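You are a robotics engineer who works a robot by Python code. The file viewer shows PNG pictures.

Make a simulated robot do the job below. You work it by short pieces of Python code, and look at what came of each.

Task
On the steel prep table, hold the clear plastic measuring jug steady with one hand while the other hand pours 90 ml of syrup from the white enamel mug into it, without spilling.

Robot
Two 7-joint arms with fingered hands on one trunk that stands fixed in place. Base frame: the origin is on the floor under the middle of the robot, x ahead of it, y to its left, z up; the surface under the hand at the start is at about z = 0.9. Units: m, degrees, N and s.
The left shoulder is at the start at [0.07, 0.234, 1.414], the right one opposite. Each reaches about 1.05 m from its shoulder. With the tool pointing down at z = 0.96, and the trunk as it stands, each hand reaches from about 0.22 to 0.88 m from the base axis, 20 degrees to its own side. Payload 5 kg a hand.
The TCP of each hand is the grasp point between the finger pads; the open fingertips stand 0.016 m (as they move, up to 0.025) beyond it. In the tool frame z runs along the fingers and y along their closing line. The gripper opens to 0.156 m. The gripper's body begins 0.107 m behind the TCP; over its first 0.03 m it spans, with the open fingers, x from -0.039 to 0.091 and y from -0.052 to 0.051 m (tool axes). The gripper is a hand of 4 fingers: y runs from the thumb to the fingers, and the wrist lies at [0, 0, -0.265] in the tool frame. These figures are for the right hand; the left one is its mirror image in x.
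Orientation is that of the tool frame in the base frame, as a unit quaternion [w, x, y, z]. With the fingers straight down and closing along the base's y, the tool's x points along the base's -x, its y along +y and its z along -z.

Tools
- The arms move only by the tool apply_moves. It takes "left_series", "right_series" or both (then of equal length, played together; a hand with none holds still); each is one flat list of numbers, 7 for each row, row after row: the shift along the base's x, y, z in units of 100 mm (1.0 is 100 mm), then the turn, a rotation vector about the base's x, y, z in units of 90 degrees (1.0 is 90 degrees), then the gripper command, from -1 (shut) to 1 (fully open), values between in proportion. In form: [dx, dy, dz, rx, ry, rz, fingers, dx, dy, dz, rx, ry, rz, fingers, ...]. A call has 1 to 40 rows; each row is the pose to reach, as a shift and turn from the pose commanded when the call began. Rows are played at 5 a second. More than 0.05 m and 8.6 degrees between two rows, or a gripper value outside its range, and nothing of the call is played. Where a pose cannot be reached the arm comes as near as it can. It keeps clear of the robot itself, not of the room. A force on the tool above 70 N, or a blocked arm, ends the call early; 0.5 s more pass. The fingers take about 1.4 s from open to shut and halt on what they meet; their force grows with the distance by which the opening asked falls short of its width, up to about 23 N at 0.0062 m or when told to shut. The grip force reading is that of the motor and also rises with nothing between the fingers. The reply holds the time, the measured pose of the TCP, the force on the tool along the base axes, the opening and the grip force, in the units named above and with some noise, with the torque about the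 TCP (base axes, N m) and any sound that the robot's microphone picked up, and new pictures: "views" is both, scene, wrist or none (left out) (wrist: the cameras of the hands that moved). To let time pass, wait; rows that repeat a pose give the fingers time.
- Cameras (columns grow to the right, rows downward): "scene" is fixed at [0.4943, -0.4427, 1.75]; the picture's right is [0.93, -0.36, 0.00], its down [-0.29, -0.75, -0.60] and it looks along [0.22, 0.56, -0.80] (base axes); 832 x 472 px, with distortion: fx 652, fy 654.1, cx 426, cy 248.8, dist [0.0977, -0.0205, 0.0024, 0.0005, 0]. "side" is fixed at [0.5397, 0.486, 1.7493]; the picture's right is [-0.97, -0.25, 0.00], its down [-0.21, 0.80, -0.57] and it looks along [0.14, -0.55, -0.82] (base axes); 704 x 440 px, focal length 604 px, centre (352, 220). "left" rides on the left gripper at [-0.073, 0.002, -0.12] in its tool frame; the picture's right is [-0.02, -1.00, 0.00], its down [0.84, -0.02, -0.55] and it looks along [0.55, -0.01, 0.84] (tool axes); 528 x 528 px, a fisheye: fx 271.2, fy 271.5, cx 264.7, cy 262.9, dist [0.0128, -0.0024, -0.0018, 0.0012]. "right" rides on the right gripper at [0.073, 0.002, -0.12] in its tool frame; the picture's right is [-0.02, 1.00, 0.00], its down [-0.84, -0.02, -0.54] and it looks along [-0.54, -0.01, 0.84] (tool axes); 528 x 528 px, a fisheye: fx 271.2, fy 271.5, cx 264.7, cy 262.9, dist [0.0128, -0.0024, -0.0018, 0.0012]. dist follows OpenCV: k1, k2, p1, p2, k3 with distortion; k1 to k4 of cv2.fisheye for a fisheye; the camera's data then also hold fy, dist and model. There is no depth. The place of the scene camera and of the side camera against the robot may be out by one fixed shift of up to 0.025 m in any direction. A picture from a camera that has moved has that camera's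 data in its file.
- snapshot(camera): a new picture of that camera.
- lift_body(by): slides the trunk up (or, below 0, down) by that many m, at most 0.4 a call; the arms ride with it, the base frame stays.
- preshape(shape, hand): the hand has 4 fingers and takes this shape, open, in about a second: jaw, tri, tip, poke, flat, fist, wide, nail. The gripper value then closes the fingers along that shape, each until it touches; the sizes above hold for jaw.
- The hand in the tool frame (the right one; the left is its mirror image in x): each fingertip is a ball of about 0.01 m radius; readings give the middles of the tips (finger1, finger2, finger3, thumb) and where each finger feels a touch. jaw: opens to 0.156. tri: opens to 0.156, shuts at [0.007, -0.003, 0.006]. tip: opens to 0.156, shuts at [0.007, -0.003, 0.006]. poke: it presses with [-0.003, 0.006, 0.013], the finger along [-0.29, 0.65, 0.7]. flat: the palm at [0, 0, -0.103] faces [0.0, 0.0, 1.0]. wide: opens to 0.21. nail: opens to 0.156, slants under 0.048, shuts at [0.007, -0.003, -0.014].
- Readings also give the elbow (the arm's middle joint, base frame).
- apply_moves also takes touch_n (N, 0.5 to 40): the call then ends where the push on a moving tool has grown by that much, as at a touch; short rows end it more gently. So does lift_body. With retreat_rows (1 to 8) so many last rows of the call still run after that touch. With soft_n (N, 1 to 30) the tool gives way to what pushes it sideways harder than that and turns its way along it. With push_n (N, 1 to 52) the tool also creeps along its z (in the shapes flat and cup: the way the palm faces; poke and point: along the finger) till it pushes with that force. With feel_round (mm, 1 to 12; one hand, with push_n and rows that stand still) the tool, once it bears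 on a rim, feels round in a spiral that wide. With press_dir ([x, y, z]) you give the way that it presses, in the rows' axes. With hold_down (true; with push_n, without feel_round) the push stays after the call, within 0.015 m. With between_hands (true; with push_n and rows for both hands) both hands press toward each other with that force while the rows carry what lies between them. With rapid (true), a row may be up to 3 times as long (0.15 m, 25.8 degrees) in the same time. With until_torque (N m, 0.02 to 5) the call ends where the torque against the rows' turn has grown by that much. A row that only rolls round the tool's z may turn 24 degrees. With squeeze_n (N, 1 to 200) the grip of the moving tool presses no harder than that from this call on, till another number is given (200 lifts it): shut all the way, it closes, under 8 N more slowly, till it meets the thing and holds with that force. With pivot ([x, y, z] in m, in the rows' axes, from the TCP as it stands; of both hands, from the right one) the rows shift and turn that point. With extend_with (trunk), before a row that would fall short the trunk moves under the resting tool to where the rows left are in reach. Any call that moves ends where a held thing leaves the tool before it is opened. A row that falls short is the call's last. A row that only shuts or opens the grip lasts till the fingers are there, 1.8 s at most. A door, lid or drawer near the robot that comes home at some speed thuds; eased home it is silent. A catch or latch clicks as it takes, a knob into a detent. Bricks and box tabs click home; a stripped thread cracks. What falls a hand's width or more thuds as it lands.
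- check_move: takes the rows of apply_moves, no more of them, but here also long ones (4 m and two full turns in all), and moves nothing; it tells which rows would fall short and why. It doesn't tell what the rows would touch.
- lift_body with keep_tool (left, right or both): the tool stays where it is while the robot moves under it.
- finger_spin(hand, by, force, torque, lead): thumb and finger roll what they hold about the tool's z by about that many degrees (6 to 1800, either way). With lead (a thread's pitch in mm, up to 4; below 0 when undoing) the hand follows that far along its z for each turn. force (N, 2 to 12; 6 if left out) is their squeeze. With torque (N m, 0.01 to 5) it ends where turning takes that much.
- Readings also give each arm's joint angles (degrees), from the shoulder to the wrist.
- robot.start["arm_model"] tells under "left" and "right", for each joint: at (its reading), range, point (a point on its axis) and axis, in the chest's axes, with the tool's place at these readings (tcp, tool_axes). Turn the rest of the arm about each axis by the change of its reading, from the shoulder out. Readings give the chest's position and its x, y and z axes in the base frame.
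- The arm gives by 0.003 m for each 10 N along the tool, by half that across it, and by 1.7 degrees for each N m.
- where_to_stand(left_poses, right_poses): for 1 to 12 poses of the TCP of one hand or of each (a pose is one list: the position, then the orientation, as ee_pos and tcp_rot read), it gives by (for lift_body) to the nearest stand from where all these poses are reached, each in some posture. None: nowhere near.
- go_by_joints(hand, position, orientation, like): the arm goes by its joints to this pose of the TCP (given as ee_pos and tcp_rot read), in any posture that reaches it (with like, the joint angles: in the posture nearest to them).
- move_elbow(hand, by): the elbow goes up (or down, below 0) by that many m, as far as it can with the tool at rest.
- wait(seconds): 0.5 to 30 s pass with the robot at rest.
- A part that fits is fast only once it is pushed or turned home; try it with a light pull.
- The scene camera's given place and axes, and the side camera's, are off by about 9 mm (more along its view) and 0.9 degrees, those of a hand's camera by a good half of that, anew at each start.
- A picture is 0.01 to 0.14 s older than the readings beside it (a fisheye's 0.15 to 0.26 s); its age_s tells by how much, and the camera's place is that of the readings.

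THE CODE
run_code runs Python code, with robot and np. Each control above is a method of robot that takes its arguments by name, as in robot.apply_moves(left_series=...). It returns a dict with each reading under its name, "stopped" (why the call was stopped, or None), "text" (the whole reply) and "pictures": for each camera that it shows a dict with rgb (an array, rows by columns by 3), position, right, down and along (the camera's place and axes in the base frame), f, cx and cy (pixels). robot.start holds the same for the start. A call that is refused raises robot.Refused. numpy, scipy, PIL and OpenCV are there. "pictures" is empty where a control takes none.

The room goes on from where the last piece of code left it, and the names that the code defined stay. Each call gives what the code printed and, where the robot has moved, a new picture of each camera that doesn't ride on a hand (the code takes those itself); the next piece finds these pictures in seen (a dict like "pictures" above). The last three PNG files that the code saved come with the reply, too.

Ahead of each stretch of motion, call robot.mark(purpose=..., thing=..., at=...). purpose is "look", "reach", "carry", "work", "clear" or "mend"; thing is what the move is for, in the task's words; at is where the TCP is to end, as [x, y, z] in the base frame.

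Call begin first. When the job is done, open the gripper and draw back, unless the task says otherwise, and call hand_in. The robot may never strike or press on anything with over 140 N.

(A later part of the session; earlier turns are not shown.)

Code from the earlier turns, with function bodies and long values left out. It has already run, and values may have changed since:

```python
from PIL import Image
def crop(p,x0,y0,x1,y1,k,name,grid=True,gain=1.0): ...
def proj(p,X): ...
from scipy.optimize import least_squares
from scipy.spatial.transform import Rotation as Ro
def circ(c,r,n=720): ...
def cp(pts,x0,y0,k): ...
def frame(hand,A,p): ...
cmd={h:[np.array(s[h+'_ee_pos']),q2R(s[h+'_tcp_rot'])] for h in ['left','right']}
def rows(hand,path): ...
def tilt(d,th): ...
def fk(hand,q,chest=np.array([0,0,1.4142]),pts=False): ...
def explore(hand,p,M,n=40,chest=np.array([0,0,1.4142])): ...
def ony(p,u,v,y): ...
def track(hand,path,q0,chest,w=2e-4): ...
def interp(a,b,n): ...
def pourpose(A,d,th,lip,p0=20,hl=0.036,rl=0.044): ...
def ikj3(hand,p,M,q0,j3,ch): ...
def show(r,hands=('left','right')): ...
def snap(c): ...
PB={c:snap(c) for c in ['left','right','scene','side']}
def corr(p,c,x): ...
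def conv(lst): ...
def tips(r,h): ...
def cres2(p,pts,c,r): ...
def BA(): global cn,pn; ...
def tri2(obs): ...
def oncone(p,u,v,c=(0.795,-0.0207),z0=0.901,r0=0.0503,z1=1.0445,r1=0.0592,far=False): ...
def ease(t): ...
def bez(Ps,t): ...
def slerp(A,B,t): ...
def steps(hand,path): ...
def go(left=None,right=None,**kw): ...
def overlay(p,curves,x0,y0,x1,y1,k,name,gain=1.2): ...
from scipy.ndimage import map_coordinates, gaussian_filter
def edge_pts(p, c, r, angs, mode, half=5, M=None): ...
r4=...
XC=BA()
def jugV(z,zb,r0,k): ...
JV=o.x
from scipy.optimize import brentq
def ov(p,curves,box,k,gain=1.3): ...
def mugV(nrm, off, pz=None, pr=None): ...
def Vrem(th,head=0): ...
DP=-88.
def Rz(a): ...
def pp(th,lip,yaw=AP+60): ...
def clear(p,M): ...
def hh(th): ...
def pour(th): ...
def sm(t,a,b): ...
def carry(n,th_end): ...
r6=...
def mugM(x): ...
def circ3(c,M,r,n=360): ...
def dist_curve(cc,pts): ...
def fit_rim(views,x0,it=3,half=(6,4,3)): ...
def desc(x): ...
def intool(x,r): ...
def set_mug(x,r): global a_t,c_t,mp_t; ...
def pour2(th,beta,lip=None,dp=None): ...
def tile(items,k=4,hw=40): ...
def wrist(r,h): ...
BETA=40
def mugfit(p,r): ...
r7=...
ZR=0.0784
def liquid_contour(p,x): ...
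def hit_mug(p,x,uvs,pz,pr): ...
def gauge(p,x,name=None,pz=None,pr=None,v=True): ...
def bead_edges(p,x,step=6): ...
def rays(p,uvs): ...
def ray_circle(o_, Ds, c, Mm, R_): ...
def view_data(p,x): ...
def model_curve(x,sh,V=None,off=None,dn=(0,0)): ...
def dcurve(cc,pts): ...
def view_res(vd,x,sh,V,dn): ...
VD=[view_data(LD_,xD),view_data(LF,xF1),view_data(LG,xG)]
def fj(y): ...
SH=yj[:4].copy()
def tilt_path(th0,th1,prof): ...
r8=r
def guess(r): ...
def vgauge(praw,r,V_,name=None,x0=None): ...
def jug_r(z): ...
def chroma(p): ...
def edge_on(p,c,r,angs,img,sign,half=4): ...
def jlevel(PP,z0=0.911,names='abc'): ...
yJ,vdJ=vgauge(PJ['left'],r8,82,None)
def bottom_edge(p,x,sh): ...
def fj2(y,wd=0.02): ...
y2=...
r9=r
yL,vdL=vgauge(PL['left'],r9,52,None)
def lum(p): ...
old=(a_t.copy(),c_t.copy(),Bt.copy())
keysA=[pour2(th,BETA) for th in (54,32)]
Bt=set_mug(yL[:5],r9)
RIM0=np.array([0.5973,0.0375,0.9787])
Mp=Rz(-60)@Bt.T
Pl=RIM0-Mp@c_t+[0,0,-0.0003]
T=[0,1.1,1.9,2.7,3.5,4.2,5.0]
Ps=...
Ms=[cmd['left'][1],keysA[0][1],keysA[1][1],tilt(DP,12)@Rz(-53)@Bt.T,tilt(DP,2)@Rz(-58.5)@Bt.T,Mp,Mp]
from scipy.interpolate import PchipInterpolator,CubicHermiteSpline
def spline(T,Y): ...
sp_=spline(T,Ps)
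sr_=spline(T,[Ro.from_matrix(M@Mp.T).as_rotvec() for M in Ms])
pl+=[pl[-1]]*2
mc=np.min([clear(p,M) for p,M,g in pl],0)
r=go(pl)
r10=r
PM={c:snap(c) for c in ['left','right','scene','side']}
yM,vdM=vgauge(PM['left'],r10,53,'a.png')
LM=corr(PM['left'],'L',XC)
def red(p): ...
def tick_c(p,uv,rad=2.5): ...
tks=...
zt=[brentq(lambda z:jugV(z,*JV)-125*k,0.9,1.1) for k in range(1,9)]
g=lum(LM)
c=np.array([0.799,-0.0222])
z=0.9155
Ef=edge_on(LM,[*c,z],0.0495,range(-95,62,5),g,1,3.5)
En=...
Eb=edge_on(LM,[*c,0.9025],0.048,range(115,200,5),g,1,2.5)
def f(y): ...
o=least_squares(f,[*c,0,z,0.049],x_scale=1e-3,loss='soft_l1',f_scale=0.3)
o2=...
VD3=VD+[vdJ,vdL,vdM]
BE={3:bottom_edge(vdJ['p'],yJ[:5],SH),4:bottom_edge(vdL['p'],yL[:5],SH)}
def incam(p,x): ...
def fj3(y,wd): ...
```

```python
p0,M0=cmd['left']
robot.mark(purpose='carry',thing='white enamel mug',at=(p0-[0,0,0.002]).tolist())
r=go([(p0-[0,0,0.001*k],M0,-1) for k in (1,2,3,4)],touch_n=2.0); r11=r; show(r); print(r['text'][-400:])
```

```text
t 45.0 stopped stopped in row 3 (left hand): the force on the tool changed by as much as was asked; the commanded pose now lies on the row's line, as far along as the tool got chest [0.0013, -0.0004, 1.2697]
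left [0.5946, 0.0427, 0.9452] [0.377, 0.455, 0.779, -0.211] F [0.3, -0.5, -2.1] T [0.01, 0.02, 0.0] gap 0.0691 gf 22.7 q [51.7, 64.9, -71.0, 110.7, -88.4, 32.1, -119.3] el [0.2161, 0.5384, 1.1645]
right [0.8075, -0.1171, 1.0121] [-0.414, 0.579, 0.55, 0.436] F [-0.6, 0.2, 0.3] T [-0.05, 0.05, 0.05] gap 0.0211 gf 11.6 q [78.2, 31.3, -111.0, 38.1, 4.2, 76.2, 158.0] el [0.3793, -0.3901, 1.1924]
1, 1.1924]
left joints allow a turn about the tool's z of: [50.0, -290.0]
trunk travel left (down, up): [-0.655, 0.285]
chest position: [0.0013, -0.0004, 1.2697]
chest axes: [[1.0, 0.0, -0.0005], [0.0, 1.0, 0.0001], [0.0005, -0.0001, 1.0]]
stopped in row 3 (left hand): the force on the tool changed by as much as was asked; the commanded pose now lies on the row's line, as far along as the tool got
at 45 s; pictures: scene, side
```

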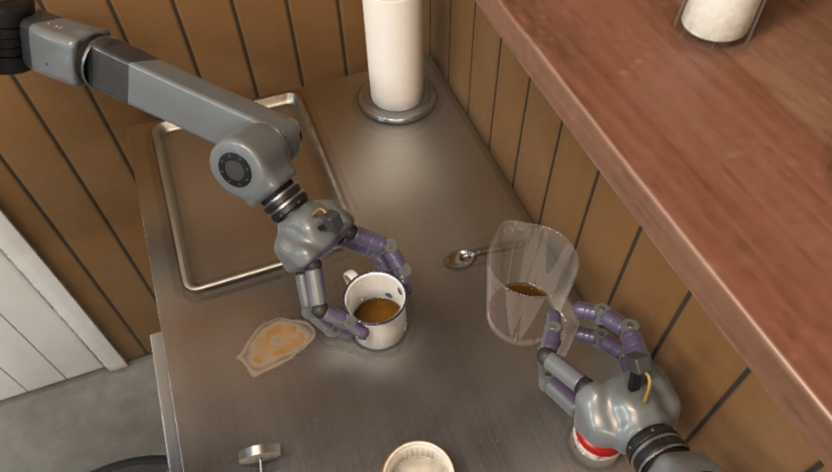

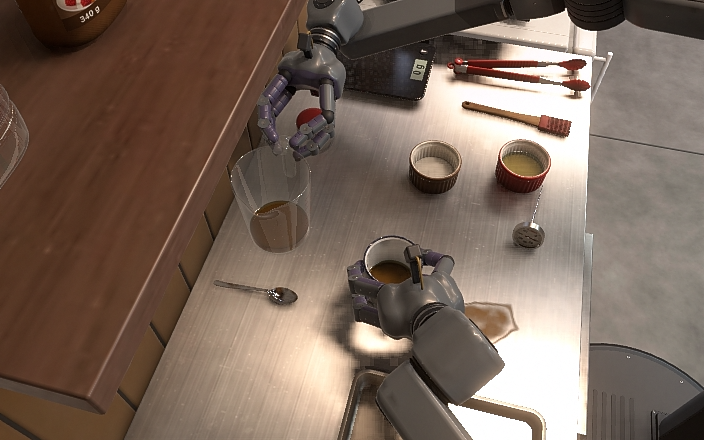

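```python
pL,ML=cmd['left']; pR,MR=cmd['right']; pL=pL-[0,0,0.0005]
EL=np.array([0.545,0.125,1.075]); ER=np.array([0.745,-0.235,1.065]); MRe=frame('right',77,18)
pl=[(pL,ML,g) for g in (0.1,0.35,0.55)]; pr=[(pR,MR,g) for g in (-0.6,-0.42,-0.3)]
n=12
for t in np.linspace(0,1,n+1)[1:]:
    e=ease(t)
    pl.append((bez([pL,pL-0.07*ML[:,2],EL],e),ML,0.55+0.45*sm(t,0,0.6)))
    pr.append((bez([pR,pR-0.10*MR[:,2],ER],e),slerp(MR,MRe,e),-0.3+1.3*sm(t,0.55,1)))
c=robot.check_move(left_series=rows('left',pl),right_series=rows('right',pr)); print(c['text'],steps('left',pl),steps('right',pr))
print('max x of right tips',max((p+M@[0.022,0.02+(g+1)*0.039,0.006])[0] for p,M,g in pr))
assert c['text'].startswith('every row')
robot.mark(purpose='clear',thing='white enamel mug (left hand) and clear plastic measuring jug (right hand)',at=EL.tolist())
r=go(pl,pr); r12=r; show(r); print([l for l in r['text'].split('\n') if 'sound' in l or 'touch' in l])
PN={c:snap(c) for c in ['left','right','scene','side']}
crop(PN['left'],0,0,528,528,2,'a.png',gain=1.1); crop(PN['right'],0,0,528,528,2,'b.png',gain=1.3)
Image.fromarray(np.hstack([crop(PB['scene'],220,200,640,472,2,None,gain=1.3),crop(PN['scene'],220,200,640,472,2,None,gain=1.3)])).save('c.png')
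```

```text
every row is in reach
left fingertips at the last pose, as now bent (base frame): [[0.593, 0.13, 1.09], [0.579, 0.154, 1.055], [0.502, 0.11, 1.055], [0.516, 0.086, 1.09]]
right fingertips at the last pose, as now bent (base frame): [[0.764, -0.227, 1.085], [0.763, -0.241, 1.043], [0.728, -0.233, 1.043], [0.729, -0.218, 1.085]] (np.float64(0.0205), np.float64(0.0)) (np.float64(0.0188), np.float64(1.26))
max x of right tips 0.8541543946752763
t 54.8 stopped None chest [0.0012, -0.0003, 1.2697]
left [0.5452, 0.1233, 1.077] [0.378, 0.456, 0.778, -0.211] F [0.3, -0.5, -0.8] T [0.0, -0.04, -0.05] gap 0.1544 gf 0.1 q [53.4, 86.1, -60.9, 124.1, -68.7, 39.3, -127.2] el [0.1217, 0.5848, 1.2507]
right [0.745, -0.2335, 1.0646] [-0.366, 0.632, 0.505, 0.46] F [-0.2, -0.4, 0.3] T [-0.01, 0.01, 0.05] gap 0.1391 gf 0.2 q [84.8, 59.7, -108.2, 69.1, -4.1, 64.0, 163.5] el [0.2719, -0.5209, 1.242]
[]
at 55 s; pictures: scene, side, a.png, b.png, c.png
```

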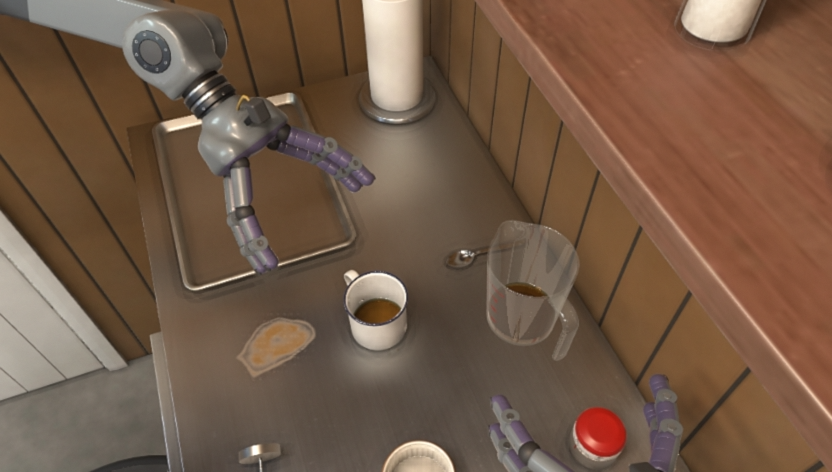

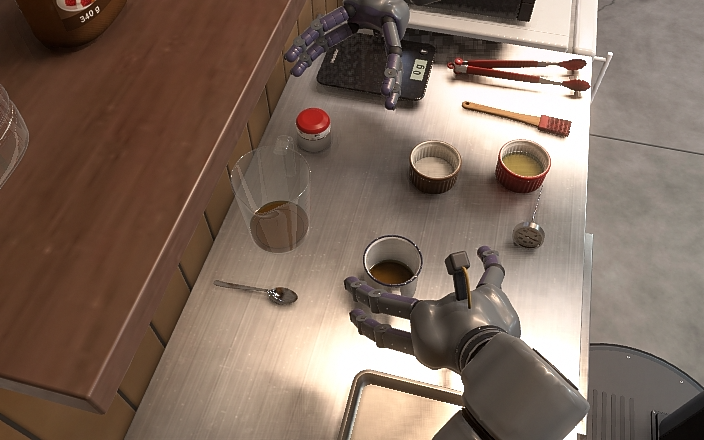

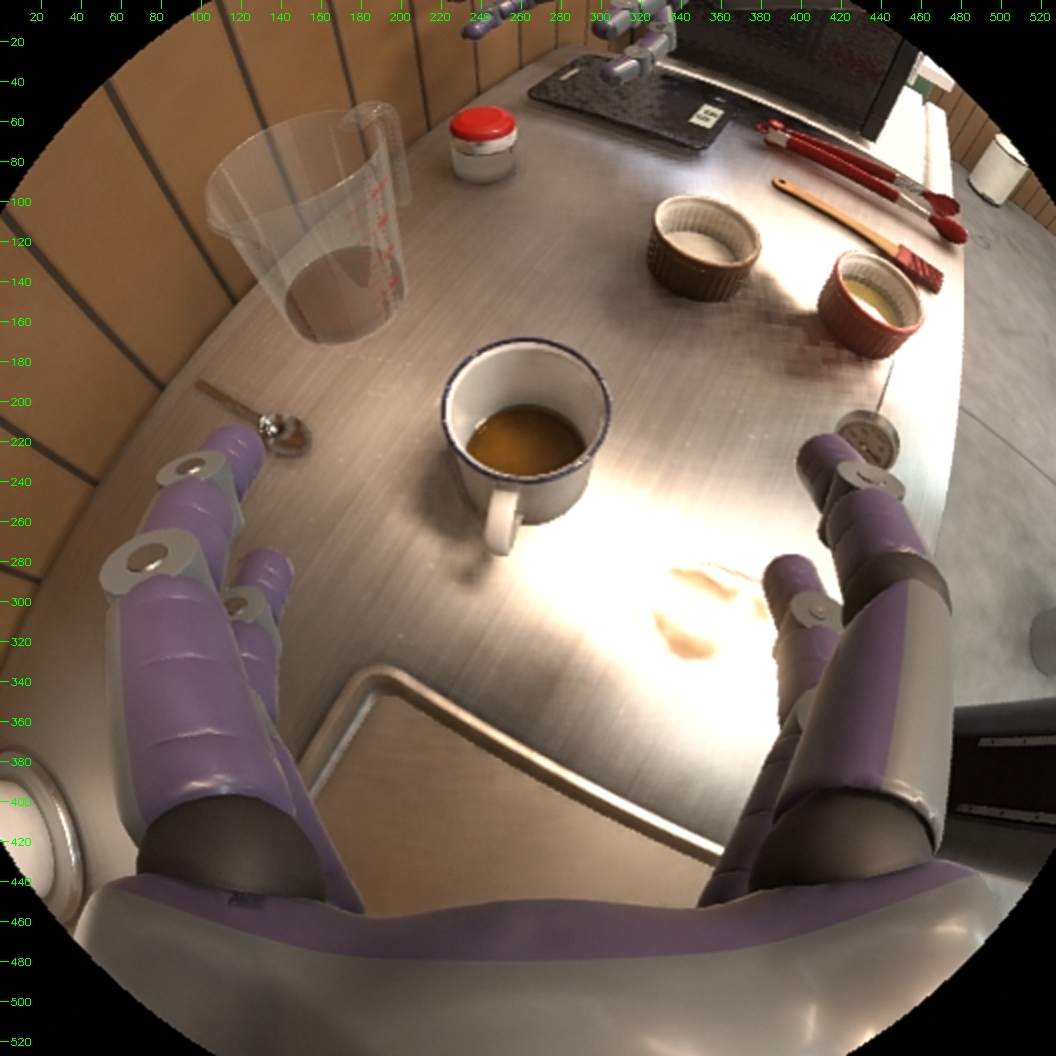

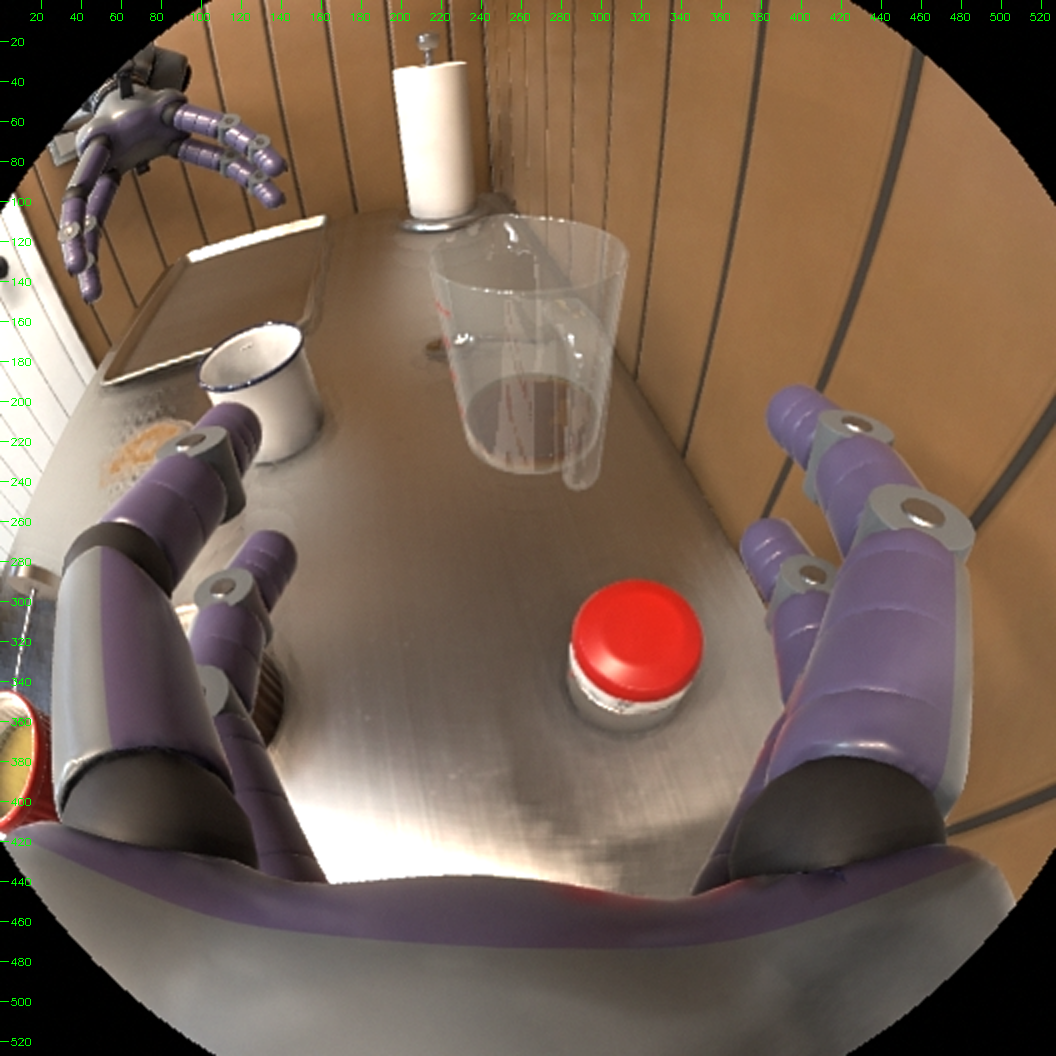

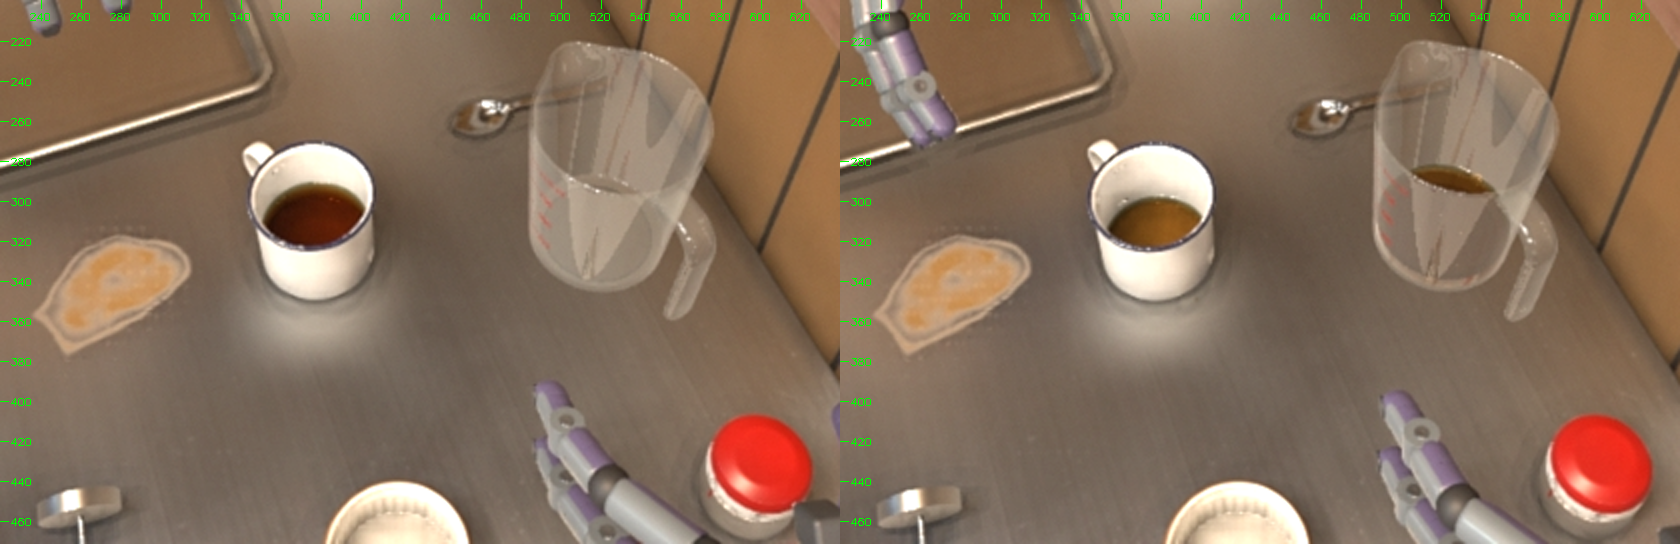

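Request:
hand_in()

```text
Handed in.
```

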